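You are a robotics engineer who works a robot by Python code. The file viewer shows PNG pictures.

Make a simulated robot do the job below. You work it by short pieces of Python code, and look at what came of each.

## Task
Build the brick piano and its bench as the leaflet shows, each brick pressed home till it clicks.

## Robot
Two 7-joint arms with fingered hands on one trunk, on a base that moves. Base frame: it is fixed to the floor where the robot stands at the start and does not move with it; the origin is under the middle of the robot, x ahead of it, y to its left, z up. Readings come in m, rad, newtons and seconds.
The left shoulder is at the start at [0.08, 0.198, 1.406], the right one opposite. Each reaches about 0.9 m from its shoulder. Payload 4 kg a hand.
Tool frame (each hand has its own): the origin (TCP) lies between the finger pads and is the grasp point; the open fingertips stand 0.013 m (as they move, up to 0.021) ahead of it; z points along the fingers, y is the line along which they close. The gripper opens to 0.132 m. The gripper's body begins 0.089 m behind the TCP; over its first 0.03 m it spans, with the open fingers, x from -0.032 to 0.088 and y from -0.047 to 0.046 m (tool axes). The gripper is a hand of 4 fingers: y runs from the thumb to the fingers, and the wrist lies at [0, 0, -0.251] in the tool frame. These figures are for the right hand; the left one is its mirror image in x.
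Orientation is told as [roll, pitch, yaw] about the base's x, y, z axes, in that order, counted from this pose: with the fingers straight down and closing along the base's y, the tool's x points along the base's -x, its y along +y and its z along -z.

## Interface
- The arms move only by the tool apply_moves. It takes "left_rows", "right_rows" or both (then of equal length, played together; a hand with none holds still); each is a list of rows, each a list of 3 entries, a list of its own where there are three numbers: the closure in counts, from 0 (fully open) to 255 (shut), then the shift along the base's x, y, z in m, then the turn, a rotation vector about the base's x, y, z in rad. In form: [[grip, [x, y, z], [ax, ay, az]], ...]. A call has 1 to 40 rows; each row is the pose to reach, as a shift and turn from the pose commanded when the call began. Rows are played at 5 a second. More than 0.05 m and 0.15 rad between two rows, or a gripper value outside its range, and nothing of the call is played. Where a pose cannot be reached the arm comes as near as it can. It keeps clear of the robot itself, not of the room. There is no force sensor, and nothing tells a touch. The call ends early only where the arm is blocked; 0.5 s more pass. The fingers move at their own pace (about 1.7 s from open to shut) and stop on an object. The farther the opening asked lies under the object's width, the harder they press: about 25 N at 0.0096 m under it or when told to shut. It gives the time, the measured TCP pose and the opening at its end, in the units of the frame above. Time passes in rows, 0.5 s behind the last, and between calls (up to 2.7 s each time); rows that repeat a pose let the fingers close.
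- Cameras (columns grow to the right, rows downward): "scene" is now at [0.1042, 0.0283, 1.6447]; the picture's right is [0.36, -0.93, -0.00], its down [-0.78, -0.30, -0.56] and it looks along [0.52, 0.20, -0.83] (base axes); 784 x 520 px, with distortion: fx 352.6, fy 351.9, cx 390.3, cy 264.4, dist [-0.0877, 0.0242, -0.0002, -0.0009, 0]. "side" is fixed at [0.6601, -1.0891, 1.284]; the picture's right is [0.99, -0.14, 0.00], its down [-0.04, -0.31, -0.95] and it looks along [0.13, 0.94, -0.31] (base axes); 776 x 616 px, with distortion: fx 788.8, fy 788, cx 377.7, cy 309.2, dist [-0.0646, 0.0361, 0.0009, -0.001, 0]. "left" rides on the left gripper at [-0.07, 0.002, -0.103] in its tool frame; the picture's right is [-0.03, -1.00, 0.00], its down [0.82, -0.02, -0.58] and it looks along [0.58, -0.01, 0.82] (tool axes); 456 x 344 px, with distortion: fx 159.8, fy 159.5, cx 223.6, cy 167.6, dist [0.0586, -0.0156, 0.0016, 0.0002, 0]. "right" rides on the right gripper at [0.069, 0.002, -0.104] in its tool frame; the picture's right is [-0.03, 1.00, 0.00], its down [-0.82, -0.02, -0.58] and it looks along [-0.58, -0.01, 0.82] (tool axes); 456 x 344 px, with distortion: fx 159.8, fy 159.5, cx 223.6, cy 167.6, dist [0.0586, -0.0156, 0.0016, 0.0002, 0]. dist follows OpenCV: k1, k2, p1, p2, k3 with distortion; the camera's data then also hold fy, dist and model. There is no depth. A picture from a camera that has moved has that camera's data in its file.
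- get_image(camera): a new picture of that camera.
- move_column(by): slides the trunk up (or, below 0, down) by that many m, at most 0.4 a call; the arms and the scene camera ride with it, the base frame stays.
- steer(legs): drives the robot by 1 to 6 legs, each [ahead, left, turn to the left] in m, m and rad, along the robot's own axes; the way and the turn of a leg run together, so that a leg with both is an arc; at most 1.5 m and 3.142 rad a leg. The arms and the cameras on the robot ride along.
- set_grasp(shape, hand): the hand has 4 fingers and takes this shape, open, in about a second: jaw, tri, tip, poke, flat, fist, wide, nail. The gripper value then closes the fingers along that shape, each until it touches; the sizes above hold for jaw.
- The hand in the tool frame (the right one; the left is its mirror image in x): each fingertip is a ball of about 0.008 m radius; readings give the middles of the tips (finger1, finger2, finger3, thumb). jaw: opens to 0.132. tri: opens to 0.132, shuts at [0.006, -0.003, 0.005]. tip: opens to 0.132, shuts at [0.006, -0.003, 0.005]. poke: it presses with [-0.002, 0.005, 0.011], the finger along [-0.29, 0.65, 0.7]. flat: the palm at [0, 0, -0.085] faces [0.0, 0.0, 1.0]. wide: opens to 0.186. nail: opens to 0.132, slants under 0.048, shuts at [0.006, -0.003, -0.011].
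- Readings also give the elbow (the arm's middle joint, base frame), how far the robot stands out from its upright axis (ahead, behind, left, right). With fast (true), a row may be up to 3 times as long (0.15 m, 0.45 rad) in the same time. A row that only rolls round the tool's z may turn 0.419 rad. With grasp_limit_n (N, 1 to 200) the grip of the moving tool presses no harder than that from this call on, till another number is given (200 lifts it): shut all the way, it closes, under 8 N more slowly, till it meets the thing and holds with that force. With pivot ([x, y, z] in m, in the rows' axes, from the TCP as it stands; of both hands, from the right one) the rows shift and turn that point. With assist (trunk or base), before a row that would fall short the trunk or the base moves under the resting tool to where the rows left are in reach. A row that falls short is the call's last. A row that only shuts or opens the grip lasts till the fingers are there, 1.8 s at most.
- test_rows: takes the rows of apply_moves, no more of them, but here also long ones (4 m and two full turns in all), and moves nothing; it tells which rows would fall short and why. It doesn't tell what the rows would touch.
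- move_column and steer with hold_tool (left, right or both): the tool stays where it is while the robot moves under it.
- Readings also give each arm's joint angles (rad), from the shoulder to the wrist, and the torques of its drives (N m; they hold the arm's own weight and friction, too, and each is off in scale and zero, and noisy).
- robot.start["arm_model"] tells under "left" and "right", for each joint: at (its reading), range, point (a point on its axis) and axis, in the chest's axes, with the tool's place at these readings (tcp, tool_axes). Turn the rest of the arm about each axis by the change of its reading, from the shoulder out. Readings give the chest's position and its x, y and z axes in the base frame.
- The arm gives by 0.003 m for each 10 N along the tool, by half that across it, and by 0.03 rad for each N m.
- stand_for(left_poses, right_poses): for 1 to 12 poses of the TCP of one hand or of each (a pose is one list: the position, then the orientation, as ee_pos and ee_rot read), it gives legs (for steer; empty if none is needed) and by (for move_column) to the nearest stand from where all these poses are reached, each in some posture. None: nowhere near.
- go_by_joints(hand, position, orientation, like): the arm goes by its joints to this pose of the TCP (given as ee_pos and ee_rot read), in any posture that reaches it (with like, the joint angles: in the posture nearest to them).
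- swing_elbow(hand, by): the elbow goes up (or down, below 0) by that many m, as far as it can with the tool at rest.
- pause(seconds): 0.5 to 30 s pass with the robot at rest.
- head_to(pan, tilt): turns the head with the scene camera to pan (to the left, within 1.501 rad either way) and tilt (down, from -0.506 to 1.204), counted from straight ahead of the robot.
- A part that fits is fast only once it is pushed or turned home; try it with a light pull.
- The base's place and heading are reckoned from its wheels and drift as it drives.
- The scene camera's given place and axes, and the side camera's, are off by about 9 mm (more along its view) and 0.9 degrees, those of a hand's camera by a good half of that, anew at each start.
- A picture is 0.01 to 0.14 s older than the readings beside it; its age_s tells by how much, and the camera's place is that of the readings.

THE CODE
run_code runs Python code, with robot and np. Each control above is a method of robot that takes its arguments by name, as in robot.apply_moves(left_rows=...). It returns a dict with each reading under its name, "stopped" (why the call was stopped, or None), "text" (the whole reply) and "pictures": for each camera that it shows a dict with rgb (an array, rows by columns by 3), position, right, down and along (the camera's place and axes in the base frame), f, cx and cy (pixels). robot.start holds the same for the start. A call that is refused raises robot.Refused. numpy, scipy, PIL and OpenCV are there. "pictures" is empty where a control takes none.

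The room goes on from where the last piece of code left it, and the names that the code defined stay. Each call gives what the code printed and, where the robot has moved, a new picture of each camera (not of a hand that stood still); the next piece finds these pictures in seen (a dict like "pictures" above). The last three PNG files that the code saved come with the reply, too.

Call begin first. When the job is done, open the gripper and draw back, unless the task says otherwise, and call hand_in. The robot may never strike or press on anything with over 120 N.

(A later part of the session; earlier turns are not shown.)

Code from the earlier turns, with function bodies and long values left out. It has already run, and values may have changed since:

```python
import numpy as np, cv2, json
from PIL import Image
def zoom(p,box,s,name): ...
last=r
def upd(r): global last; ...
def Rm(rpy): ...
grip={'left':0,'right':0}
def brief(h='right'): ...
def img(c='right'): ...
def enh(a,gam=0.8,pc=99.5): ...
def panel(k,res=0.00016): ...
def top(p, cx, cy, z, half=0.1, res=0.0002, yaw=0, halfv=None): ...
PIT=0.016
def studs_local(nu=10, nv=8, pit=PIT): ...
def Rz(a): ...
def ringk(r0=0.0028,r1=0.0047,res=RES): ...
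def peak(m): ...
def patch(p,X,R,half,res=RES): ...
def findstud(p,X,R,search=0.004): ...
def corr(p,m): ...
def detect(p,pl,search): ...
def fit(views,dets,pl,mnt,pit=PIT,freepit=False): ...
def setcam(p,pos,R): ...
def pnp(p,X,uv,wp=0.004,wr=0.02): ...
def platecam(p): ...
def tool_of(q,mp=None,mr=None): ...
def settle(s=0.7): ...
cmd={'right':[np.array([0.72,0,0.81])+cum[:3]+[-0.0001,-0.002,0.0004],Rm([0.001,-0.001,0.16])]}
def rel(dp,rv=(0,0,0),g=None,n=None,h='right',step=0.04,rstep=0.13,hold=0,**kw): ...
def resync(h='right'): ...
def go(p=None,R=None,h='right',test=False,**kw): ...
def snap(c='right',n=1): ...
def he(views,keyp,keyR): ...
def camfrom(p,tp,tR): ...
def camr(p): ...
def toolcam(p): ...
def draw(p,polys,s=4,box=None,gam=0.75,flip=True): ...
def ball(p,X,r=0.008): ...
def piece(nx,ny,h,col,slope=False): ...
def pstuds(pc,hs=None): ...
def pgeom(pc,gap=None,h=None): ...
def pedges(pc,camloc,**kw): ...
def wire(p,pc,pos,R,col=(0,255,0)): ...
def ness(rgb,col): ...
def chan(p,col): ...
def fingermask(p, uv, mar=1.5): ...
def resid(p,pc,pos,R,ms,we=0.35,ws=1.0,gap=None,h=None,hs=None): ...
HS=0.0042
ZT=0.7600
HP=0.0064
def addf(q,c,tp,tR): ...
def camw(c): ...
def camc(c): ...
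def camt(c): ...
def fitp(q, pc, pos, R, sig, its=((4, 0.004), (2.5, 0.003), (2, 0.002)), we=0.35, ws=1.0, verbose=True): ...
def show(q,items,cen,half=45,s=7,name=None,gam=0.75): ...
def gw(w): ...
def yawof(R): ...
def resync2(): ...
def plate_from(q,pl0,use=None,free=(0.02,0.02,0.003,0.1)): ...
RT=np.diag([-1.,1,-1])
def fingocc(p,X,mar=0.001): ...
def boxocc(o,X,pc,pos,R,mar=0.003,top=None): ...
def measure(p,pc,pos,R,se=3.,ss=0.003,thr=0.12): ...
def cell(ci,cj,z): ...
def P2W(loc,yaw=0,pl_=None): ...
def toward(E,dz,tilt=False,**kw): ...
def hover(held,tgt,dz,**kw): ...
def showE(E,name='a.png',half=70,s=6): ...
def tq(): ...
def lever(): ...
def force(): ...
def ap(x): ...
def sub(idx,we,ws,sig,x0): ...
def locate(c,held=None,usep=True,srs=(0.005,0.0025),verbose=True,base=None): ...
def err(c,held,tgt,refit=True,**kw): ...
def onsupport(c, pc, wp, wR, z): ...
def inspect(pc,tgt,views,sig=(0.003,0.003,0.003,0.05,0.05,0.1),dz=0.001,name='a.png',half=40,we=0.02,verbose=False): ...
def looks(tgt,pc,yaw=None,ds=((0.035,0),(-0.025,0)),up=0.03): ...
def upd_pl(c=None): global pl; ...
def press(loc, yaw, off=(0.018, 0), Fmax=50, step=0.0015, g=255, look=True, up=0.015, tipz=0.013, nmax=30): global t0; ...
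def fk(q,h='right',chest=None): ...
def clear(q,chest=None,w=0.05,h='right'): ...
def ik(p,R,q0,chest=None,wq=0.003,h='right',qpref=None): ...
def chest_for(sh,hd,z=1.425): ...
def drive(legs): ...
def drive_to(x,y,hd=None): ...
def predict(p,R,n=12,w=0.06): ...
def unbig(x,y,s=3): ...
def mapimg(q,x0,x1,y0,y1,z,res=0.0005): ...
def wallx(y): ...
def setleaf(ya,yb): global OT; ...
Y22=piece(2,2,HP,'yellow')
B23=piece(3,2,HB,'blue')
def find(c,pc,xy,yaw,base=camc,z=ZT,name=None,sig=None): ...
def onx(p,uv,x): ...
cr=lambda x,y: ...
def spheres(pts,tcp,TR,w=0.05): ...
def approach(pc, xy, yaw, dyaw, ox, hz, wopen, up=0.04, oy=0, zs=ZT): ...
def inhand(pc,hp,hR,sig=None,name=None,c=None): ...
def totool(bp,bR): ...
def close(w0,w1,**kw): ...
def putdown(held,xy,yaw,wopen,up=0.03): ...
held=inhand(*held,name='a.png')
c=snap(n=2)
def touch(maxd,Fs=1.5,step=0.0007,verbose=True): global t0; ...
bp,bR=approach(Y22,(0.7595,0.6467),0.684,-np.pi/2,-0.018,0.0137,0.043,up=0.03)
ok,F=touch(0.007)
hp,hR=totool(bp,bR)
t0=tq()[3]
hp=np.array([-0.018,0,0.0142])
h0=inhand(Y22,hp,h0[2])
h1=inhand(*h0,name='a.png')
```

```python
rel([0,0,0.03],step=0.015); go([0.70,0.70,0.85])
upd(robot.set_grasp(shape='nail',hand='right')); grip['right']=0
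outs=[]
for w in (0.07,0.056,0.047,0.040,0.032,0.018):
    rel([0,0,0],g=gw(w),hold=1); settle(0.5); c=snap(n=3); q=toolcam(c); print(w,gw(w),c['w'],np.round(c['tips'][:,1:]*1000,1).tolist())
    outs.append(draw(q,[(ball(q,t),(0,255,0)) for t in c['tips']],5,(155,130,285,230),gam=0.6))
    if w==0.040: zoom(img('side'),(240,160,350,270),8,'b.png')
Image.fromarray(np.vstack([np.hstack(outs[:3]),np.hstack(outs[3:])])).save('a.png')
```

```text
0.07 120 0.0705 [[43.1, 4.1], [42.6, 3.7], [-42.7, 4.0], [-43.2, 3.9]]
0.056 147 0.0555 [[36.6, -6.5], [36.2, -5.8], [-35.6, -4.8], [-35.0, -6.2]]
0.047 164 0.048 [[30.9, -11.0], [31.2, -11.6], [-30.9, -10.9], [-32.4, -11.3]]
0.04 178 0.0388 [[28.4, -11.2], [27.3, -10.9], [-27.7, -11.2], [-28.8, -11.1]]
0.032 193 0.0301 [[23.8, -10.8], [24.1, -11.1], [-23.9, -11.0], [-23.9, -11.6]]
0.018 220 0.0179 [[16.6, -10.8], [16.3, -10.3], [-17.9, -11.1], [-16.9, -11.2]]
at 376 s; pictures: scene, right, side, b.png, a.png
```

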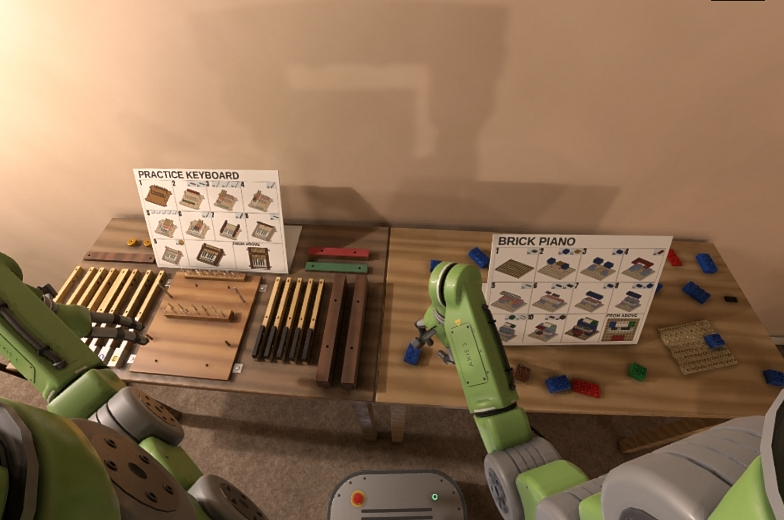

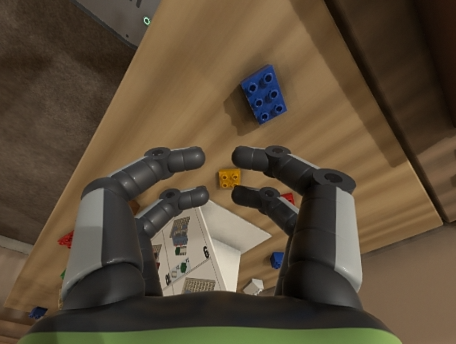

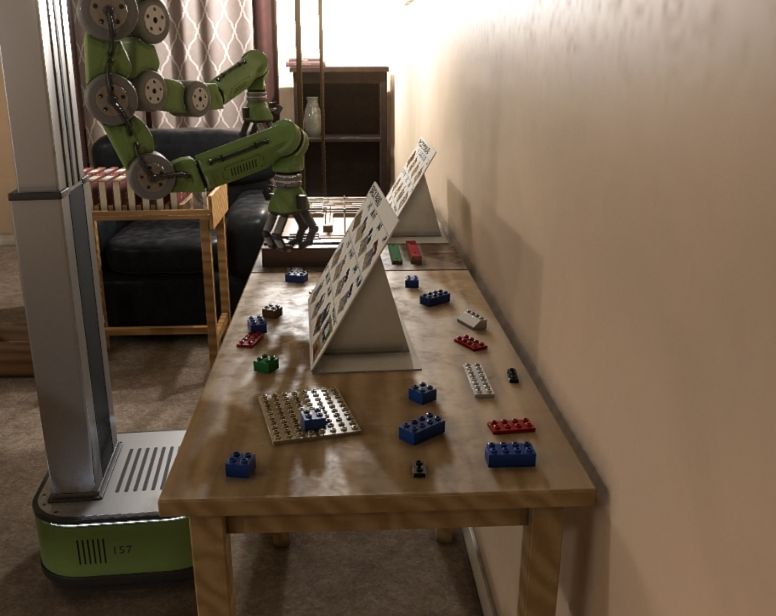

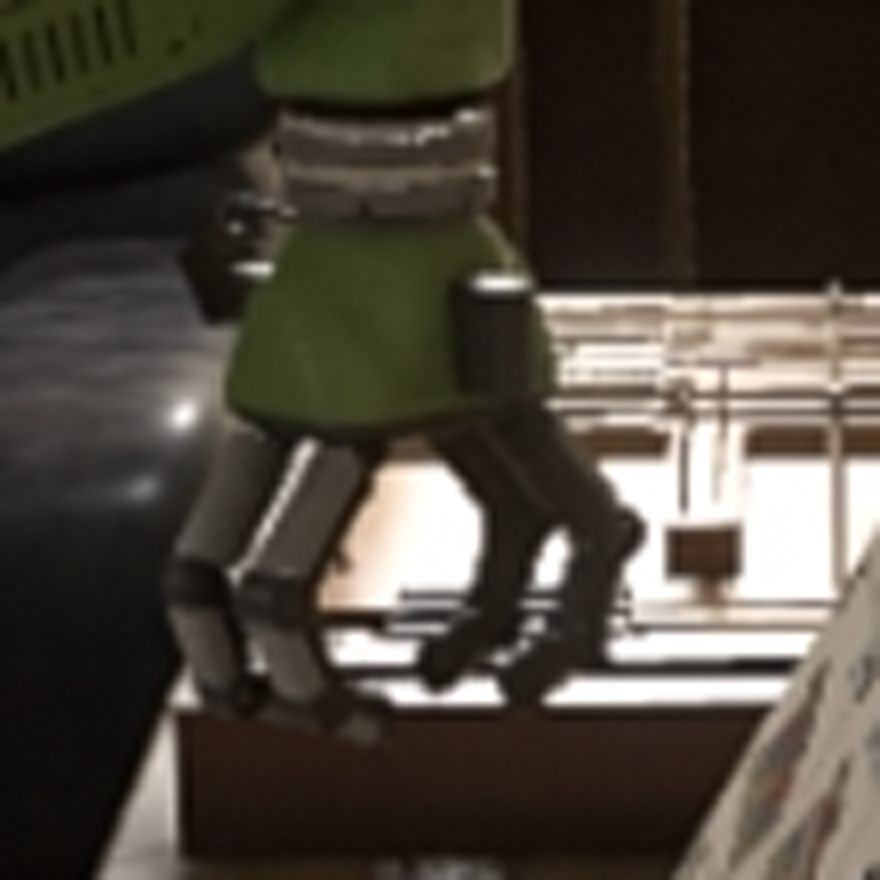

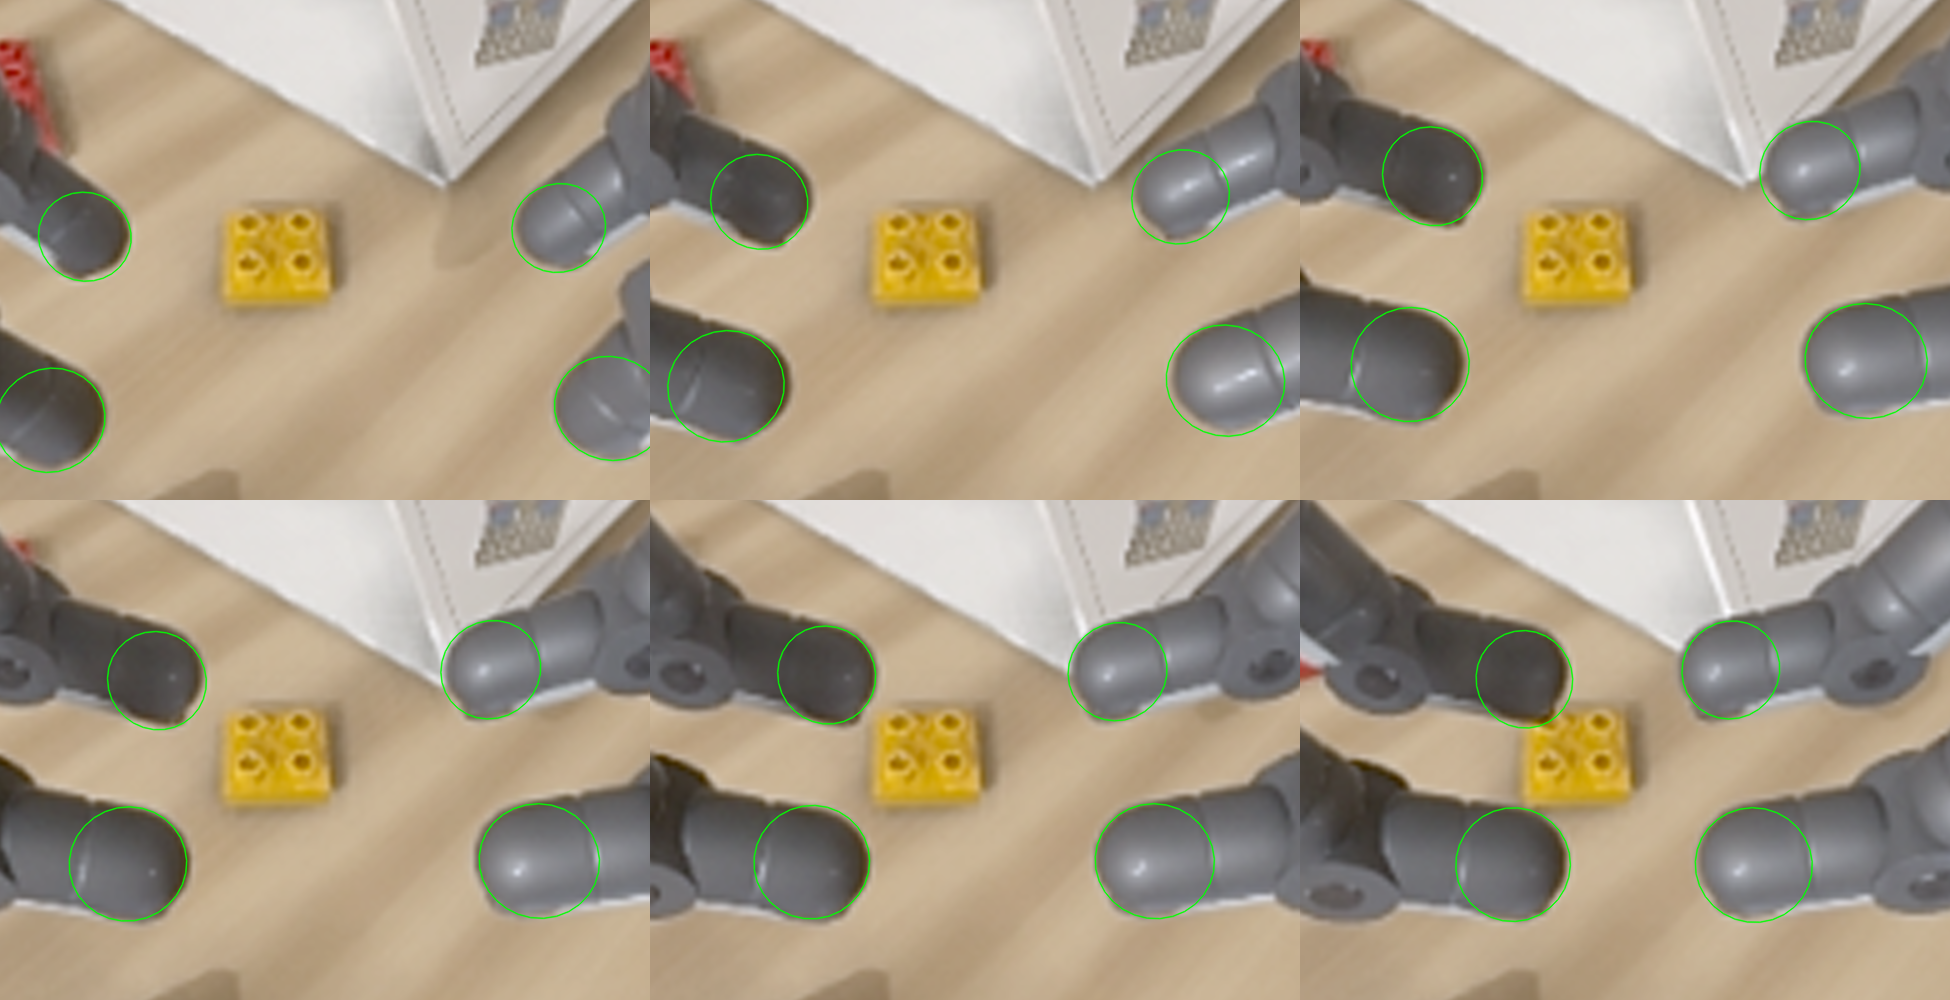

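```python
go([0.73,0.675,0.80],g=gw(0.043))
bp,bR=approach(Y22,(0.759,0.647),0.68,-np.pi/2,-0.018,0.002,0.043,up=0.025)
settle(0.5); ok,F=touch(0.012); brief()
hp,hR=totool(bp,bR); hp[2]=cmd['right'][0][2]+F/2200-ZT
h0=inhand(Y22,hp,hR)
rel([0,0,0],g=255,hold=3,grasp_limit_n=5); settle(0.5); print(force())
h1=inhand(*h0,name='a.png')
rel([0,0,0.016],step=0.008); settle(); h2=inhand(*h1,name='b.png'); zoom(img('side'),(250,230,350,320),8,'c.png')
```

```text
resync [ 0.9 -0.9  1.5] [ 0.   0.  -3.2]
  fit d [-0.7 -0.8  0.  -0.   0.  -6.1] n 65 4 rms 0.046
  found [0.759  0.6459 0.76  ] 0.6739
  fit d [ 0.  -1.9  0.  -0.  -0.  10.1] n 67 4 rms 0.071
  found [0.7601 0.6444 0.76  ] 0.684
  touch [-0.2, -1.2, -0.6, -0.3, 0.4, -0.2, 1.1, 1.3, 0.1, 1.0, 1.9] z 0.7573
right [0.7488, 0.6587, 0.758] [-0.002, 0.0, -0.886] w 0.0415 q [-0.12, 0.162, 0.028, 1.375, 2.529, 1.902, 1.962] base [0.2702, 0.8118, -0.005] t 388.3
  fit d [-0.2  0.2  0.  -0.  -0.  -3.9] n 75 4 rms 0.041
  inhand [-17.76  -0.2   -1.82] [  -0.    -0.  1566.9] w 0.0415 tips [[29.4, -11.1], [29.0, -10.5], [-28.7, -10.9], [-29.8, -11.0]]
1.1030386706380215
  fit d [-0.3 -0.4  0.  -0.  -0.  -3.3] n 48 4 rms 0.063
  inhand [-18.14  -0.46  -1.82] [  -0.    -0.  1563.6] w 0.0146 tips [[4.8, -11.8], [22.8, -11.3], [-23.2, -11.5], [-13.2, -11.1]]
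  fit d [-0.5  0.5 -0.  -0.  -0.   3.8] n 8 0 rms 0.015
  inhand [-17.64  -0.98  -1.82] [  -0.    -0.  1567.4] w 0.0 tips [[6.5, -9.6], [11.0, -10.8], [-11.7, -10.5], [-6.2, -9.6]]
at 392 s; pictures: scene, right, side, a.png, b.png, c.png
```

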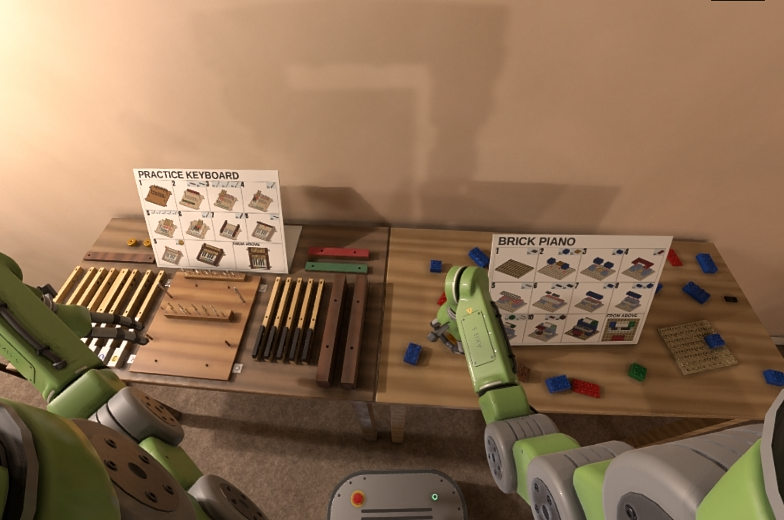

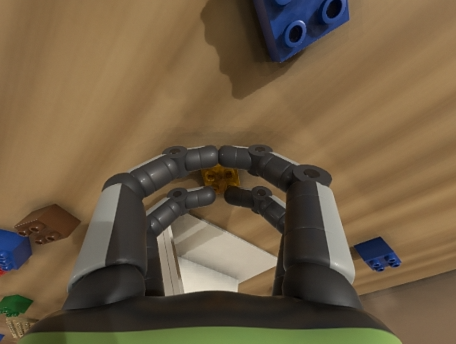

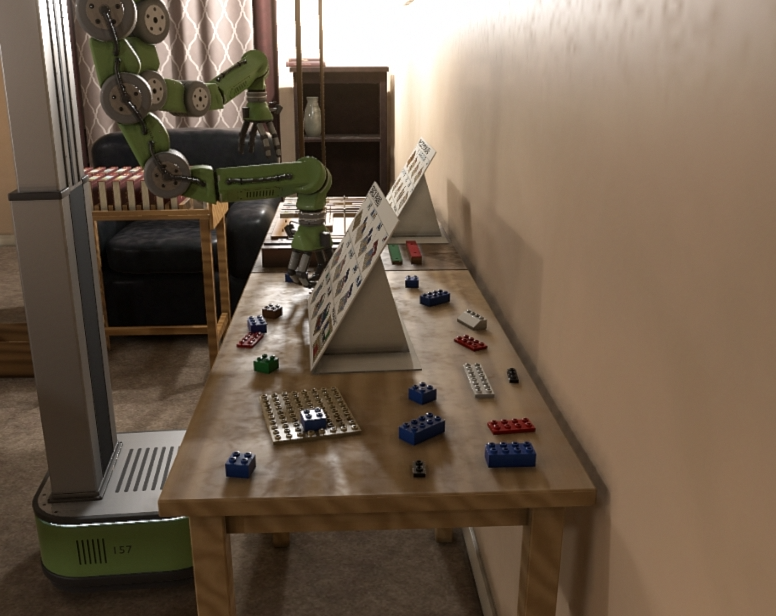

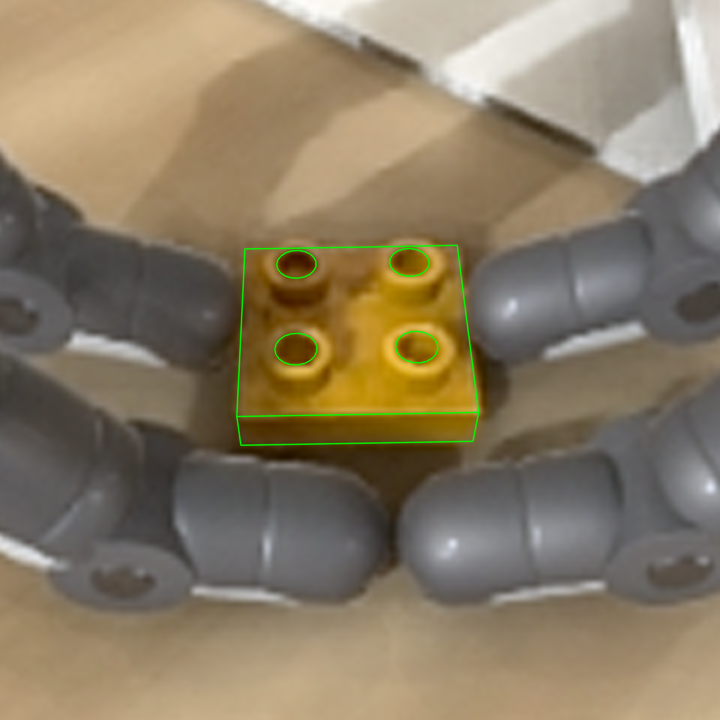

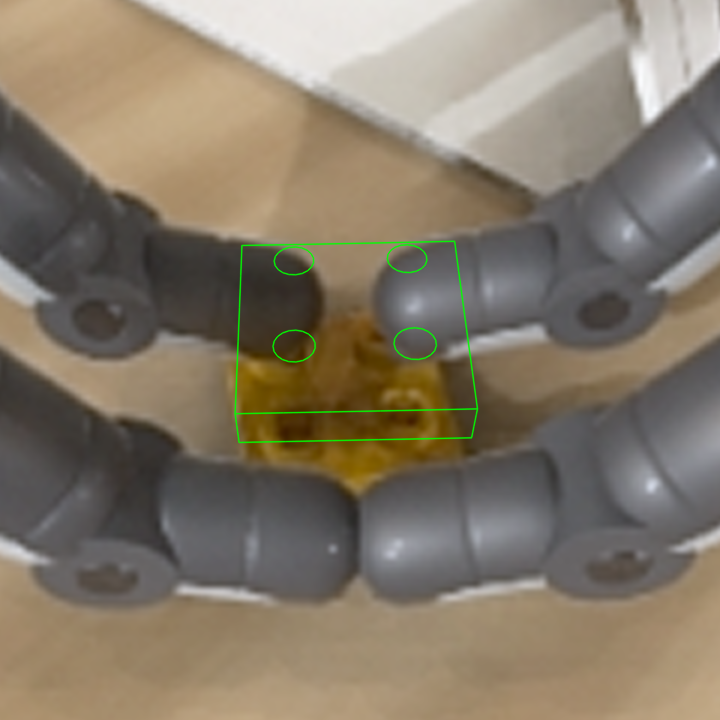

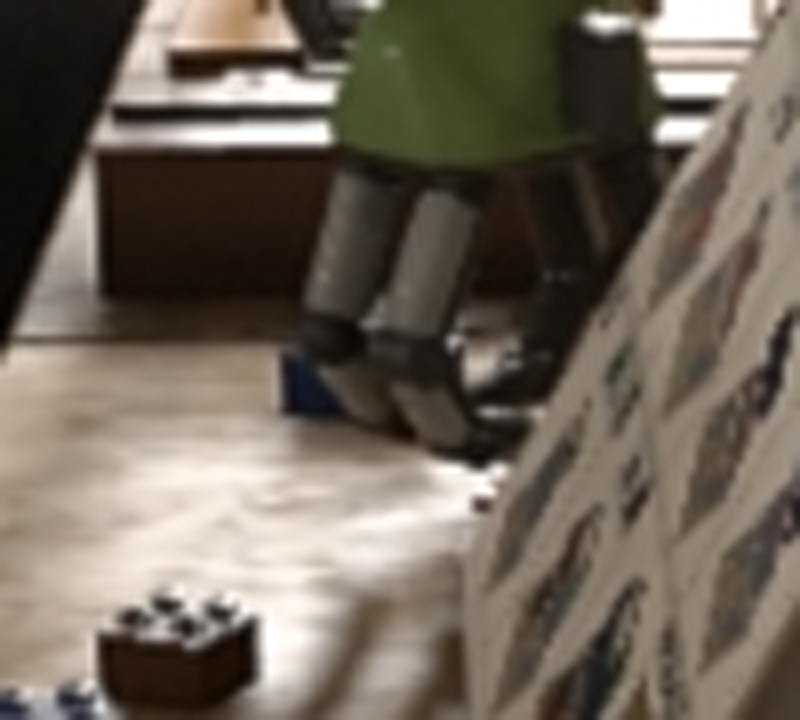

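```python
rel([0,0,0.03],step=0.015); rel([-0.01,0.015,0],g=gw(0.046),hold=3,grasp_limit_n=200); settle()
c=snap(n=2); q=camc(c)
Image.fromarray(enh(top(q,0.76,0.646,ZT+HP+HS,0.05,0.00015))).save('a.png')
def autofind(c,pc,xy,rad=0.02,base=camc,z=ZT,yaws=None,name=None):
    q=chan(base(c),pc['col']); half=rad+max(pc['nx'],2)*PIT/2+0.012; res=0.0004
    a,_=patch(q,np.array([xy[0],xy[1],z+pc['h']+HS]),np.eye(3),half,res)
    m=cv2.filter2D(np.log(np.clip(a.mean(2),0,None)+8).astype(np.float32),-1,ringk(res=res)); m=np.minimum(m,0.45); n=m.shape[0]//2; k=int(rad/res); best=(-9,)
    S=pstuds(pc)
    for yw in (yaws if yaws is not None else np.arange(-np.pi/2,np.pi/2,0.025)):
        sc=0
        for s in S@Rz(yw).T:
            i,j=int(round(s[0]/res)),int(round(s[1]/res)); sc=sc+m[n+j-k:n+j+k+1,n+i-k:n+i+k+1]
        j,i=np.unravel_index(np.argmax(sc),sc.shape)
        if sc[j,i]>best[0]: best=(sc[j,i],xy[0]+(i-k)*res,xy[1]+(j-k)*res,yw)
    print('  auto score',round(float(best[0]/len(S)),2)); return find(c,pc,best[1:3],best[3],base,z,name)
bp,bR=autofind(c,Y22,(0.76,0.646),name='b.png')
yw=yawof(bR)
for k in range(-2,3):
    yaw=yw+k*np.pi/2
    if abs(yaw)<2.2: Rt=Rm([0,0,yaw]); print(round(yaw,2),end=''); predict(bp-Rt@[0.018,0,-0.002],Rt,w=0.08)
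```

```text
auto score 0.37
  fit d [-0.2 -0.2  0.  -0.  -0.   4.6] n 54 4 rms 0.057
  found [0.7594 0.6468 0.76  ] -0.7412
-0.74  predict: ik err 0.0 leaflet -0.01 (end -0.01 ) wall 0.317 q [-0.06  0.24  0.02  1.28  2.55  1.87  1.77]
0.83  predict: ik err 0.0 leaflet 0.0 (end 0.018 ) wall 0.313 q [-0.12  0.21  0.08  1.24  2.55  1.86  0.26]
at 395 s; pictures: scene, right, side, a.png, b.png
```

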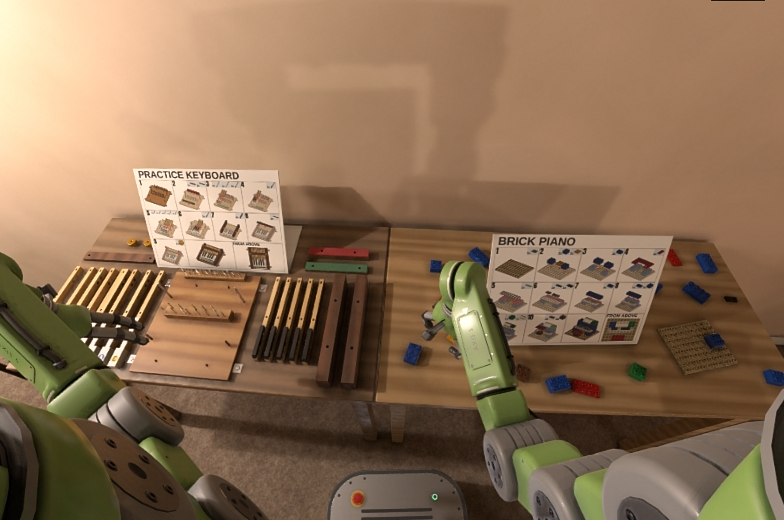

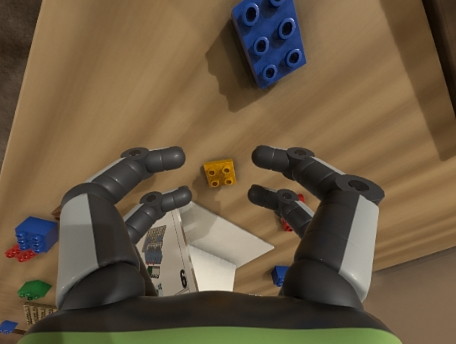

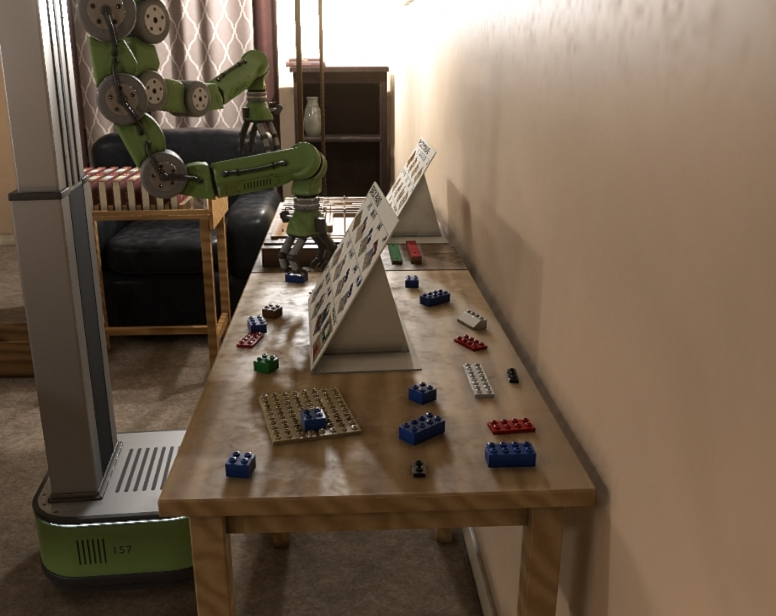

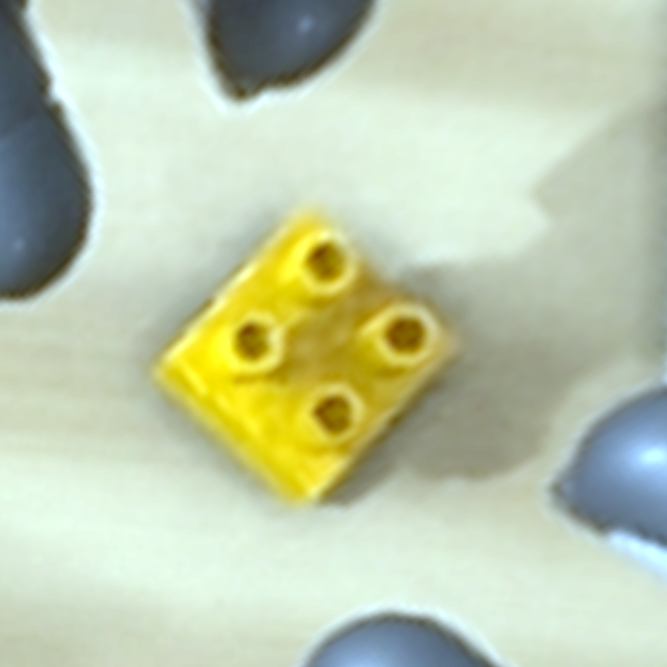

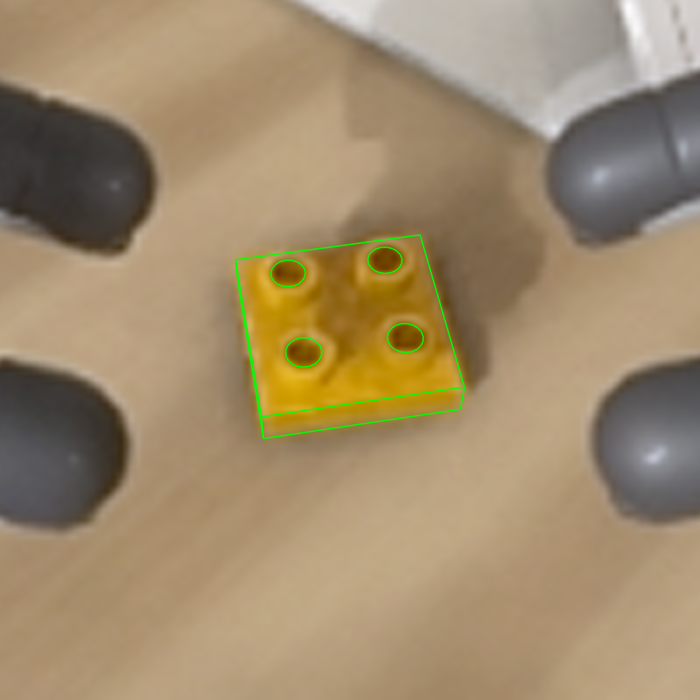

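```python
bp,bR=approach(Y22,bp,yw,0,-0.018,-0.001,0.042,up=0.025)
settle(0.5); ok,F=touch(0.008); zc=cmd['right'][0][2]+F/2200; rel([0,0,F/2200])
rel([0,0,0],g=gw(0.033),hold=1)
d=cmd['right'][1]@np.array([0,1,0]); rel(d*0.042,step=0.006); settle(0.5)
hp=np.array([-0.018,0,zc-ZT]); h0=inhand(Y22,hp,RT)
for w in (0.029,0.026):
    rel([0,0,0],g=gw(w),hold=2); settle(0.5); print(force()); h1=inhand(*h0,name='a.png')
rel([0,0,0.008],step=0.004); settle(); h2=inhand(*h1,name='b.png')
```

```text
resync [-0.2  0.7 -1.3] [ 5.7 -1.1  6.2]
  fit d [-1.2  0.7  0.   0.  -0.   0.4] n 66 4 rms 0.039
  found [0.759  0.6481 0.76  ] -0.7409
  fit d [ 0.6  0.5 -0.  -0.  -0.  -7.7] n 74 4 rms 0.046
  found [0.7598 0.648  0.76  ] -0.7486
  touch [1.0, -0.5, 0.0, -0.4, -0.2, 1.2, -0.1, 0.7, 3.9] z 0.7557
  fit d [-1.3 -1.1 -0.  -0.  -0.  41.8] n 61 4 rms 0.072
  inhand [-16.72  -1.11  -2.54] [-0.  -0.  41.8] w 0.033 tips [[24.0, -11.1], [23.9, -11.4], [-23.2, -11.2], [-23.5, -11.0]]
0.8585779938025571
  fit d [-0.2  0.9 -0.  -0.  -0.  -7.5] n 55 4 rms 0.066
  inhand [-16.48  -0.19  -2.54] [-0.  -0.  34.3] w 0.0283 tips [[22.1, -10.7], [22.6, -10.8], [-22.8, -10.4], [-23.5, -9.7]]
3.0905790111695173
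  fit d [-1.   0.9 -0.  -0.  -0.  -9.2] n 55 4 rms 0.079
  inhand [-15.65  -0.23  -2.54] [-0.  -0.  32.6] w 0.0258 tips [[20.0, -10.9], [21.9, -9.2], [-22.0, -10.9], [-20.8, -10.1]]
  fit d [-1.8  0.  -0.   0.  -0.   3.9] n 53 4 rms 0.148
  inhand [-13.84  -0.29  -2.54] [-0.  -0.  36.5] w 0.026 tips [[20.0, -10.9], [20.9, -10.9], [-20.4, -11.5], [-20.8, -10.1]]
at 414 s; pictures: scene, right, side, a.png, b.png
```

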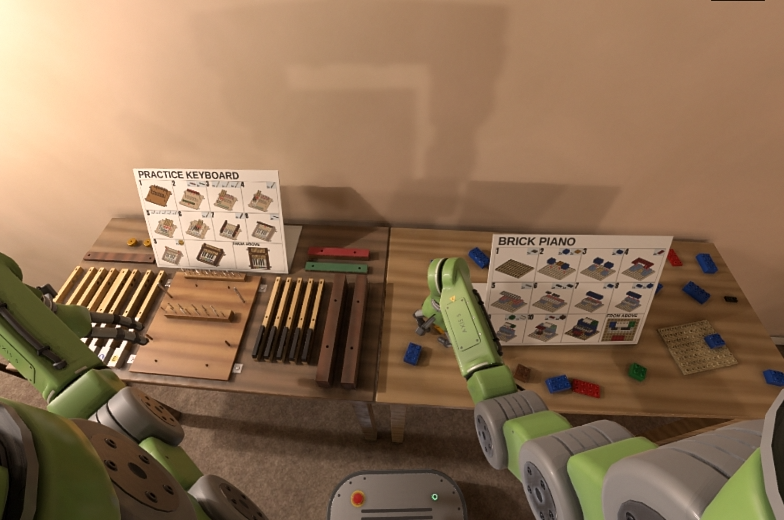

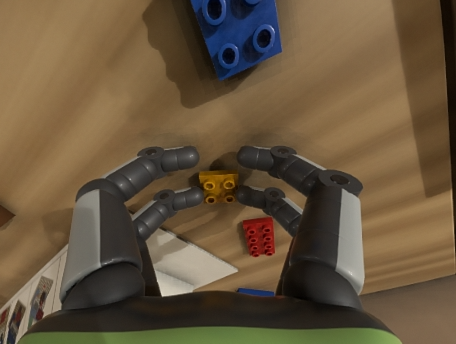

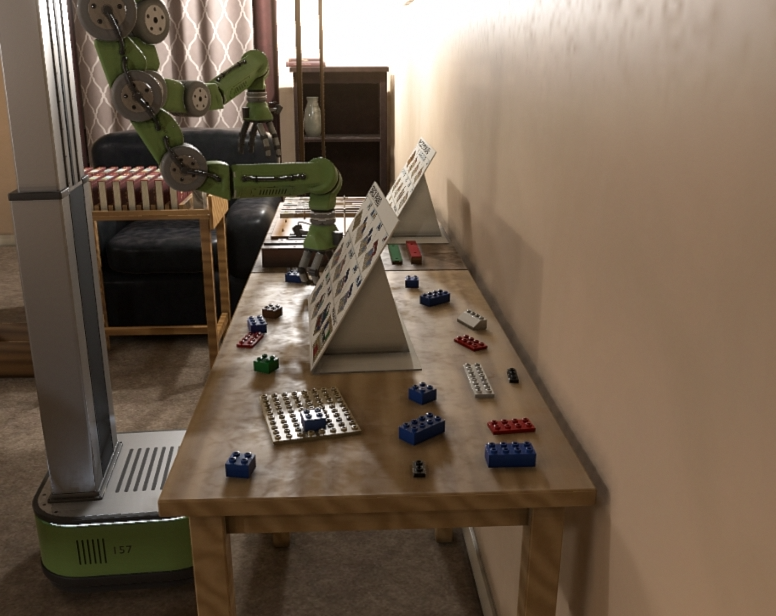

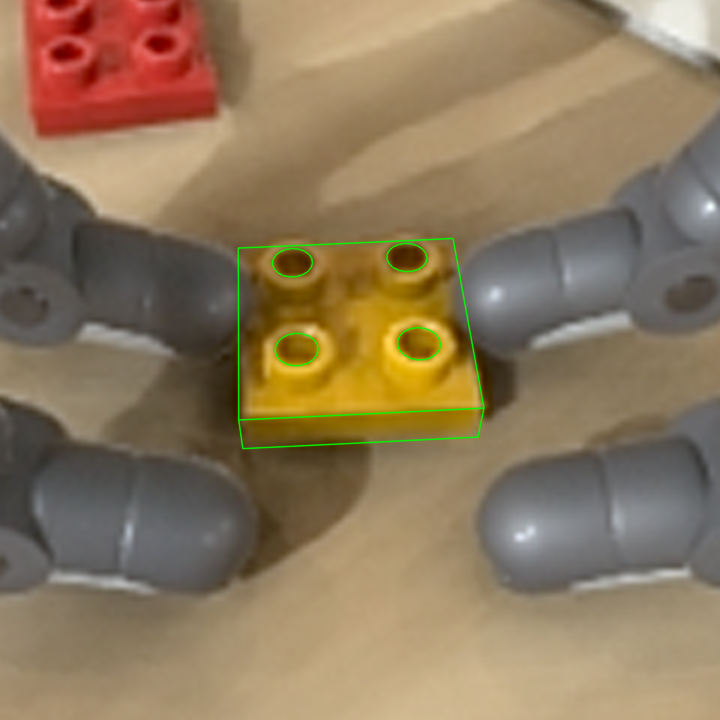

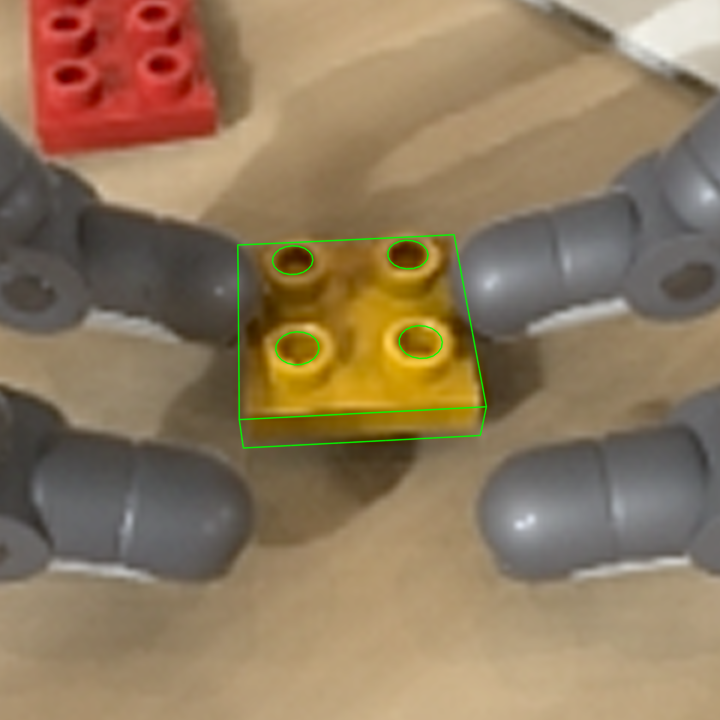

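```python
FREE=[0.004,0.004,0.004,1e-4,1e-4,0.15]
h2=inhand(Y22,np.array([-0.0167,0,0.001]),h2[2],sig=[1e-4,0.004,0.004,1e-4,1e-4,0.15])
for k in range(3):
    settle(4); h3=inhand(*h2,sig=[1e-4,0.004,0.004,1e-4,1e-4,0.15])
rel([0,0,0.008],step=0.004); settle(); h3=inhand(*h2,sig=[1e-4,0.004,0.004,1e-4,1e-4,0.15],name='a.png'); inhand(*h3,sig=[0.004,0.004,0.004,0.1,0.1,0.15]);
```

```text
fit d [  0.   -0.4   0.5  -0.   -0.  -15.1] n 50 4 rms 0.092
  inhand [-16.72  -0.4    0.49] [-0.  -0.  21.4] w 0.026 tips [[20.0, -10.9], [20.9, -10.9], [-20.4, -11.5], [-20.8, -10.1]]
  fit d [  0.    0.8  -4.5   0.   -0.  -20.7] n 46 4 rms 0.077
  inhand [-16.71   0.38   4.98] [-0.  -0.   0.7] w 0.0258 tips [[20.0, -10.9], [20.9, -10.9], [-20.4, -11.5], [-20.8, -10.1]]
  fit d [  0.    0.8  -4.5   0.   -0.  -22. ] n 46 4 rms 0.08
  inhand [-16.71   0.38   4.97] [-0.  -0.  -0.6] w 0.0258 tips [[20.0, -10.9], [20.9, -10.9], [-20.4, -11.5], [-20.8, -10.1]]
  fit d [  0.    0.8  -4.5   0.   -0.  -21.5] n 46 4 rms 0.078
  inhand [-16.71   0.37   4.97] [-0.  -0.  -0.1] w 0.0258 tips [[20.0, -10.9], [20.9, -10.9], [-20.4, -11.5], [-20.8, -10.1]]
  fit d [ 0.   0.7 -0.4 -0.   0.   3.9] n 24 0 rms 0.028
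  inhand [-16.7    0.31   0.88] [-0.  -0.  25.3] w 0.0258 tips [[20.0, -10.9], [20.9, -10.9], [-20.4, -11.5], [-20.8, -10.1]]
  fit d [ 1.1  0.3 -0.9  1.4 -3.   3.5] n 25 0 rms 0.03
  inhand [-17.8    0.66   1.8 ] [ 1.4 -3.  28.8] w 0.0258 tips [[20.0, -10.9], [20.9, -10.9], [-20.4, -11.5], [-20.8, -10.1]]
at 428 s; pictures: scene, right, side, a.png
```

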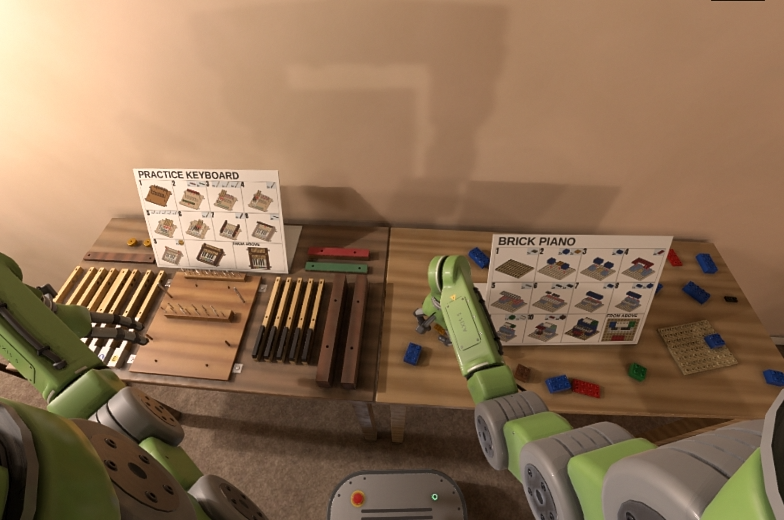

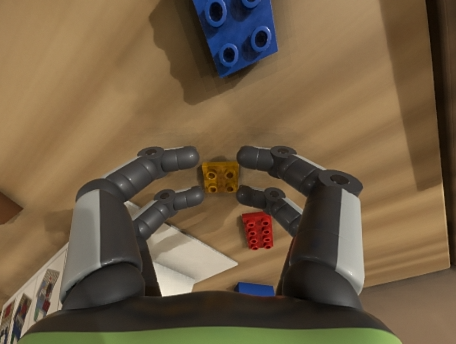

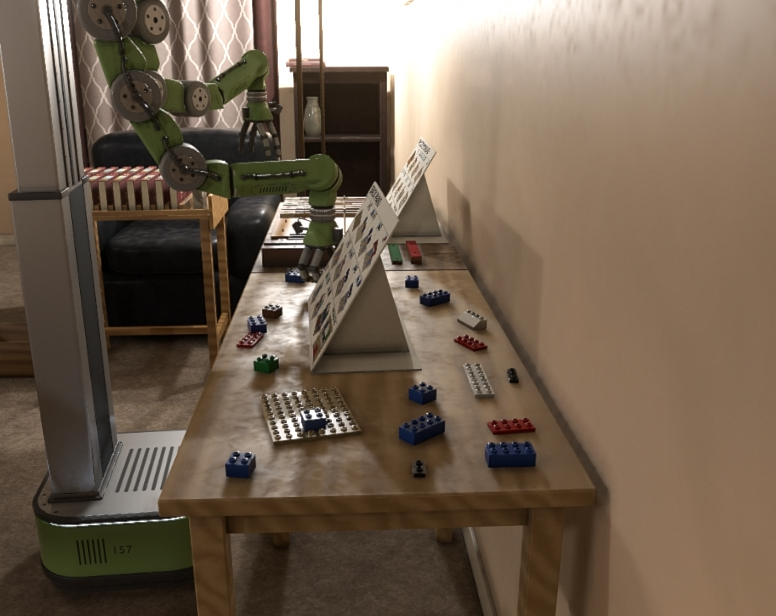

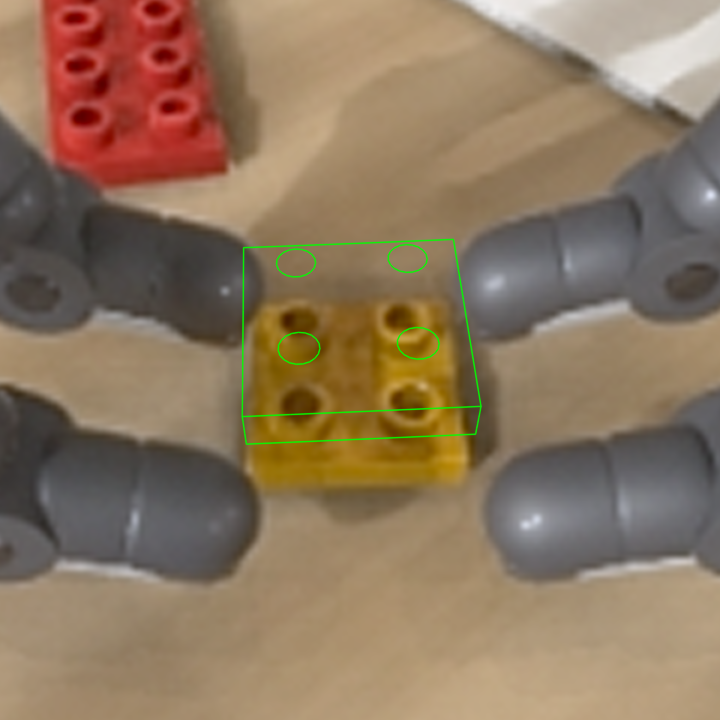

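```python
rel([0,0,0.015],g=gw(0.042),hold=2); settle()
bp,bR=autofind(snap(n=2),Y22,(0.788,0.68),yaws=np.arange(-1.2,0,0.025))
bp,bR=approach(Y22,bp,yawof(bR),0,0.018,-0.001,0.040,up=0.02)
print(clear(last['right_joint angles'],w=0.08))
settle(0.5); ok,F=touch(0.008); rel([0,0,-0.004],hold=2); settle(0.5); F=force(); print(F)
XF=[1e-4,0.004,0.004,1e-4,1e-4,0.15]
h0=inhand(Y22,np.array([0.018,0,-0.0027]),RT); inhand(*h0,sig=FREE)
rel([0,0,0],g=gw(0.034),hold=1); rel([0,0,0],g=gw(0.029),hold=2); settle(0.5); print(force()); h1=inhand(*h0,sig=XF,name='a.png')
rel([0,0,F/2200+0.005],step=0.004); 
for k in range(6):
    h1=inhand(*h1,sig=XF,c=snap()); print(last['t']); settle(1.0)
h1=inhand(*h1,sig=XF,name='b.png')
```

```text
auto score 0.41
  fit d [-0.1 -0.  -0.   0.   0.   6.8] n 65 4 rms 0.04
  found [0.7875 0.68   0.76  ] -0.7432
resync [0.5 0.3 1.6] [-7.2  4.  -2.8]
  fit d [ 0.7  0.4  0.  -0.  -0.   1. ] n 88 4 rms 0.043
  found [0.7883 0.6799 0.76  ] -0.7421
  fit d [ 0.6 -0.2  0.  -0.  -0.   5.9] n 94 4 rms 0.056
  found [0.7886 0.6793 0.76  ] -0.7362
(np.float64(0.012982944631491146), np.float64(0.2906883809597144))
  touch [0.6, 0.5, 0.5, 0.2, 2.8] z 0.7585
8.878882833275812
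  fit d [-0.5 -0.1  0.   0.  -0.  -5.9] n 97 4 rms 0.023
  inhand [18.47 -0.14 -2.7 ] [ 0.  -0.  -5.9] w 0.0403 tips [[26.8, -11.8], [27.4, -10.7], [-28.5, -11.0], [-26.8, -10.9]]
  fit d [-0.2  0.   0.3  0.   0.  -0.1] n 98 4 rms 0.02
  inhand [18.65 -0.13 -2.99] [ 0. -0. -6.] w 0.0403 tips [[26.8, -11.8], [27.4, -10.7], [-28.5, -11.0], [-26.8, -10.9]]
6.98528421711765
  fit d [-0.   0.4  0.6  0.  -0.  -1. ] n 73 4 rms 0.044
  inhand [18.51  0.27 -3.26] [ 0.  -0.  -6.9] w 0.0276 tips [[22.7, -12.0], [21.8, -10.2], [-20.8, -12.4], [-22.5, -12.6]]
  fit d [ 0.   0.7 -6.1  0.  -0.  -6. ] n 67 4 rms 0.061
  inhand [18.51  0.99  2.82] [  0.   -0.  -12.9] w 0.0279 tips [[21.9, -11.3], [22.9, -11.0], [-21.9, -11.1], [-21.3, -10.6]]
441.7
  fit d [-0.  -0.1 -0.2  0.  -0.   0.8] n 70 4 rms 0.056
  inhand [18.52  0.87  3.01] [  0.   -0.  -12.1] w 0.0286 tips [[21.9, -11.3], [22.9, -11.0], [-22.6, -11.5], [-22.2, -11.1]]
442.7
  fit d [-0.   0.   0.1  0.  -0.   0.8] n 70 4 rms 0.056
  inhand [18.53  0.91  2.91] [  0.   -0.  -11.3] w 0.0286 tips [[21.9, -11.3], [22.9, -11.0], [-22.6, -11.5], [-22.2, -11.1]]
443.7
  fit d [-0.  -0.1 -0.   0.  -0.   0.6] n 70 4 rms 0.055
  inhand [18.54  0.86  2.94] [  0.   -0.  -10.6] w 0.0286 tips [[21.9, -11.3], [22.9, -11.0], [-22.6, -11.5], [-22.2, -11.1]]
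444.7
  fit d [-0.   0.   0.   0.  -0.   0.8] n 70 4 rms 0.057
  inhand [18.55  0.88  2.89] [ 0.  -0.  -9.8] w 0.0286 tips [[21.9, -11.3], [22.9, -11.0], [-22.6, -11.5], [-22.2, -11.1]]
445.7
  fit d [-0.  -0.   0.   0.  -0.  -0.1] n 70 4 rms 0.057
  inhand [18.56  0.87  2.87] [ 0.  -0.  -9.9] w 0.0286 tips [[21.9, -11.3], [22.9, -11.0], [-22.6, -11.5], [-22.2, -11.1]]
446.7
  fit d [-0.   0.   0.   0.  -0.  -0.6] n 70 4 rms 0.056
  inhand [18.57  0.89  2.83] [  0.   -0.  -10.5] w 0.0286 tips [[21.9, -11.3], [22.9, -11.0], [-22.6, -11.5], [-22.2, -11.1]]
at 448 s; pictures: scene, right, side, a.png, b.png
```

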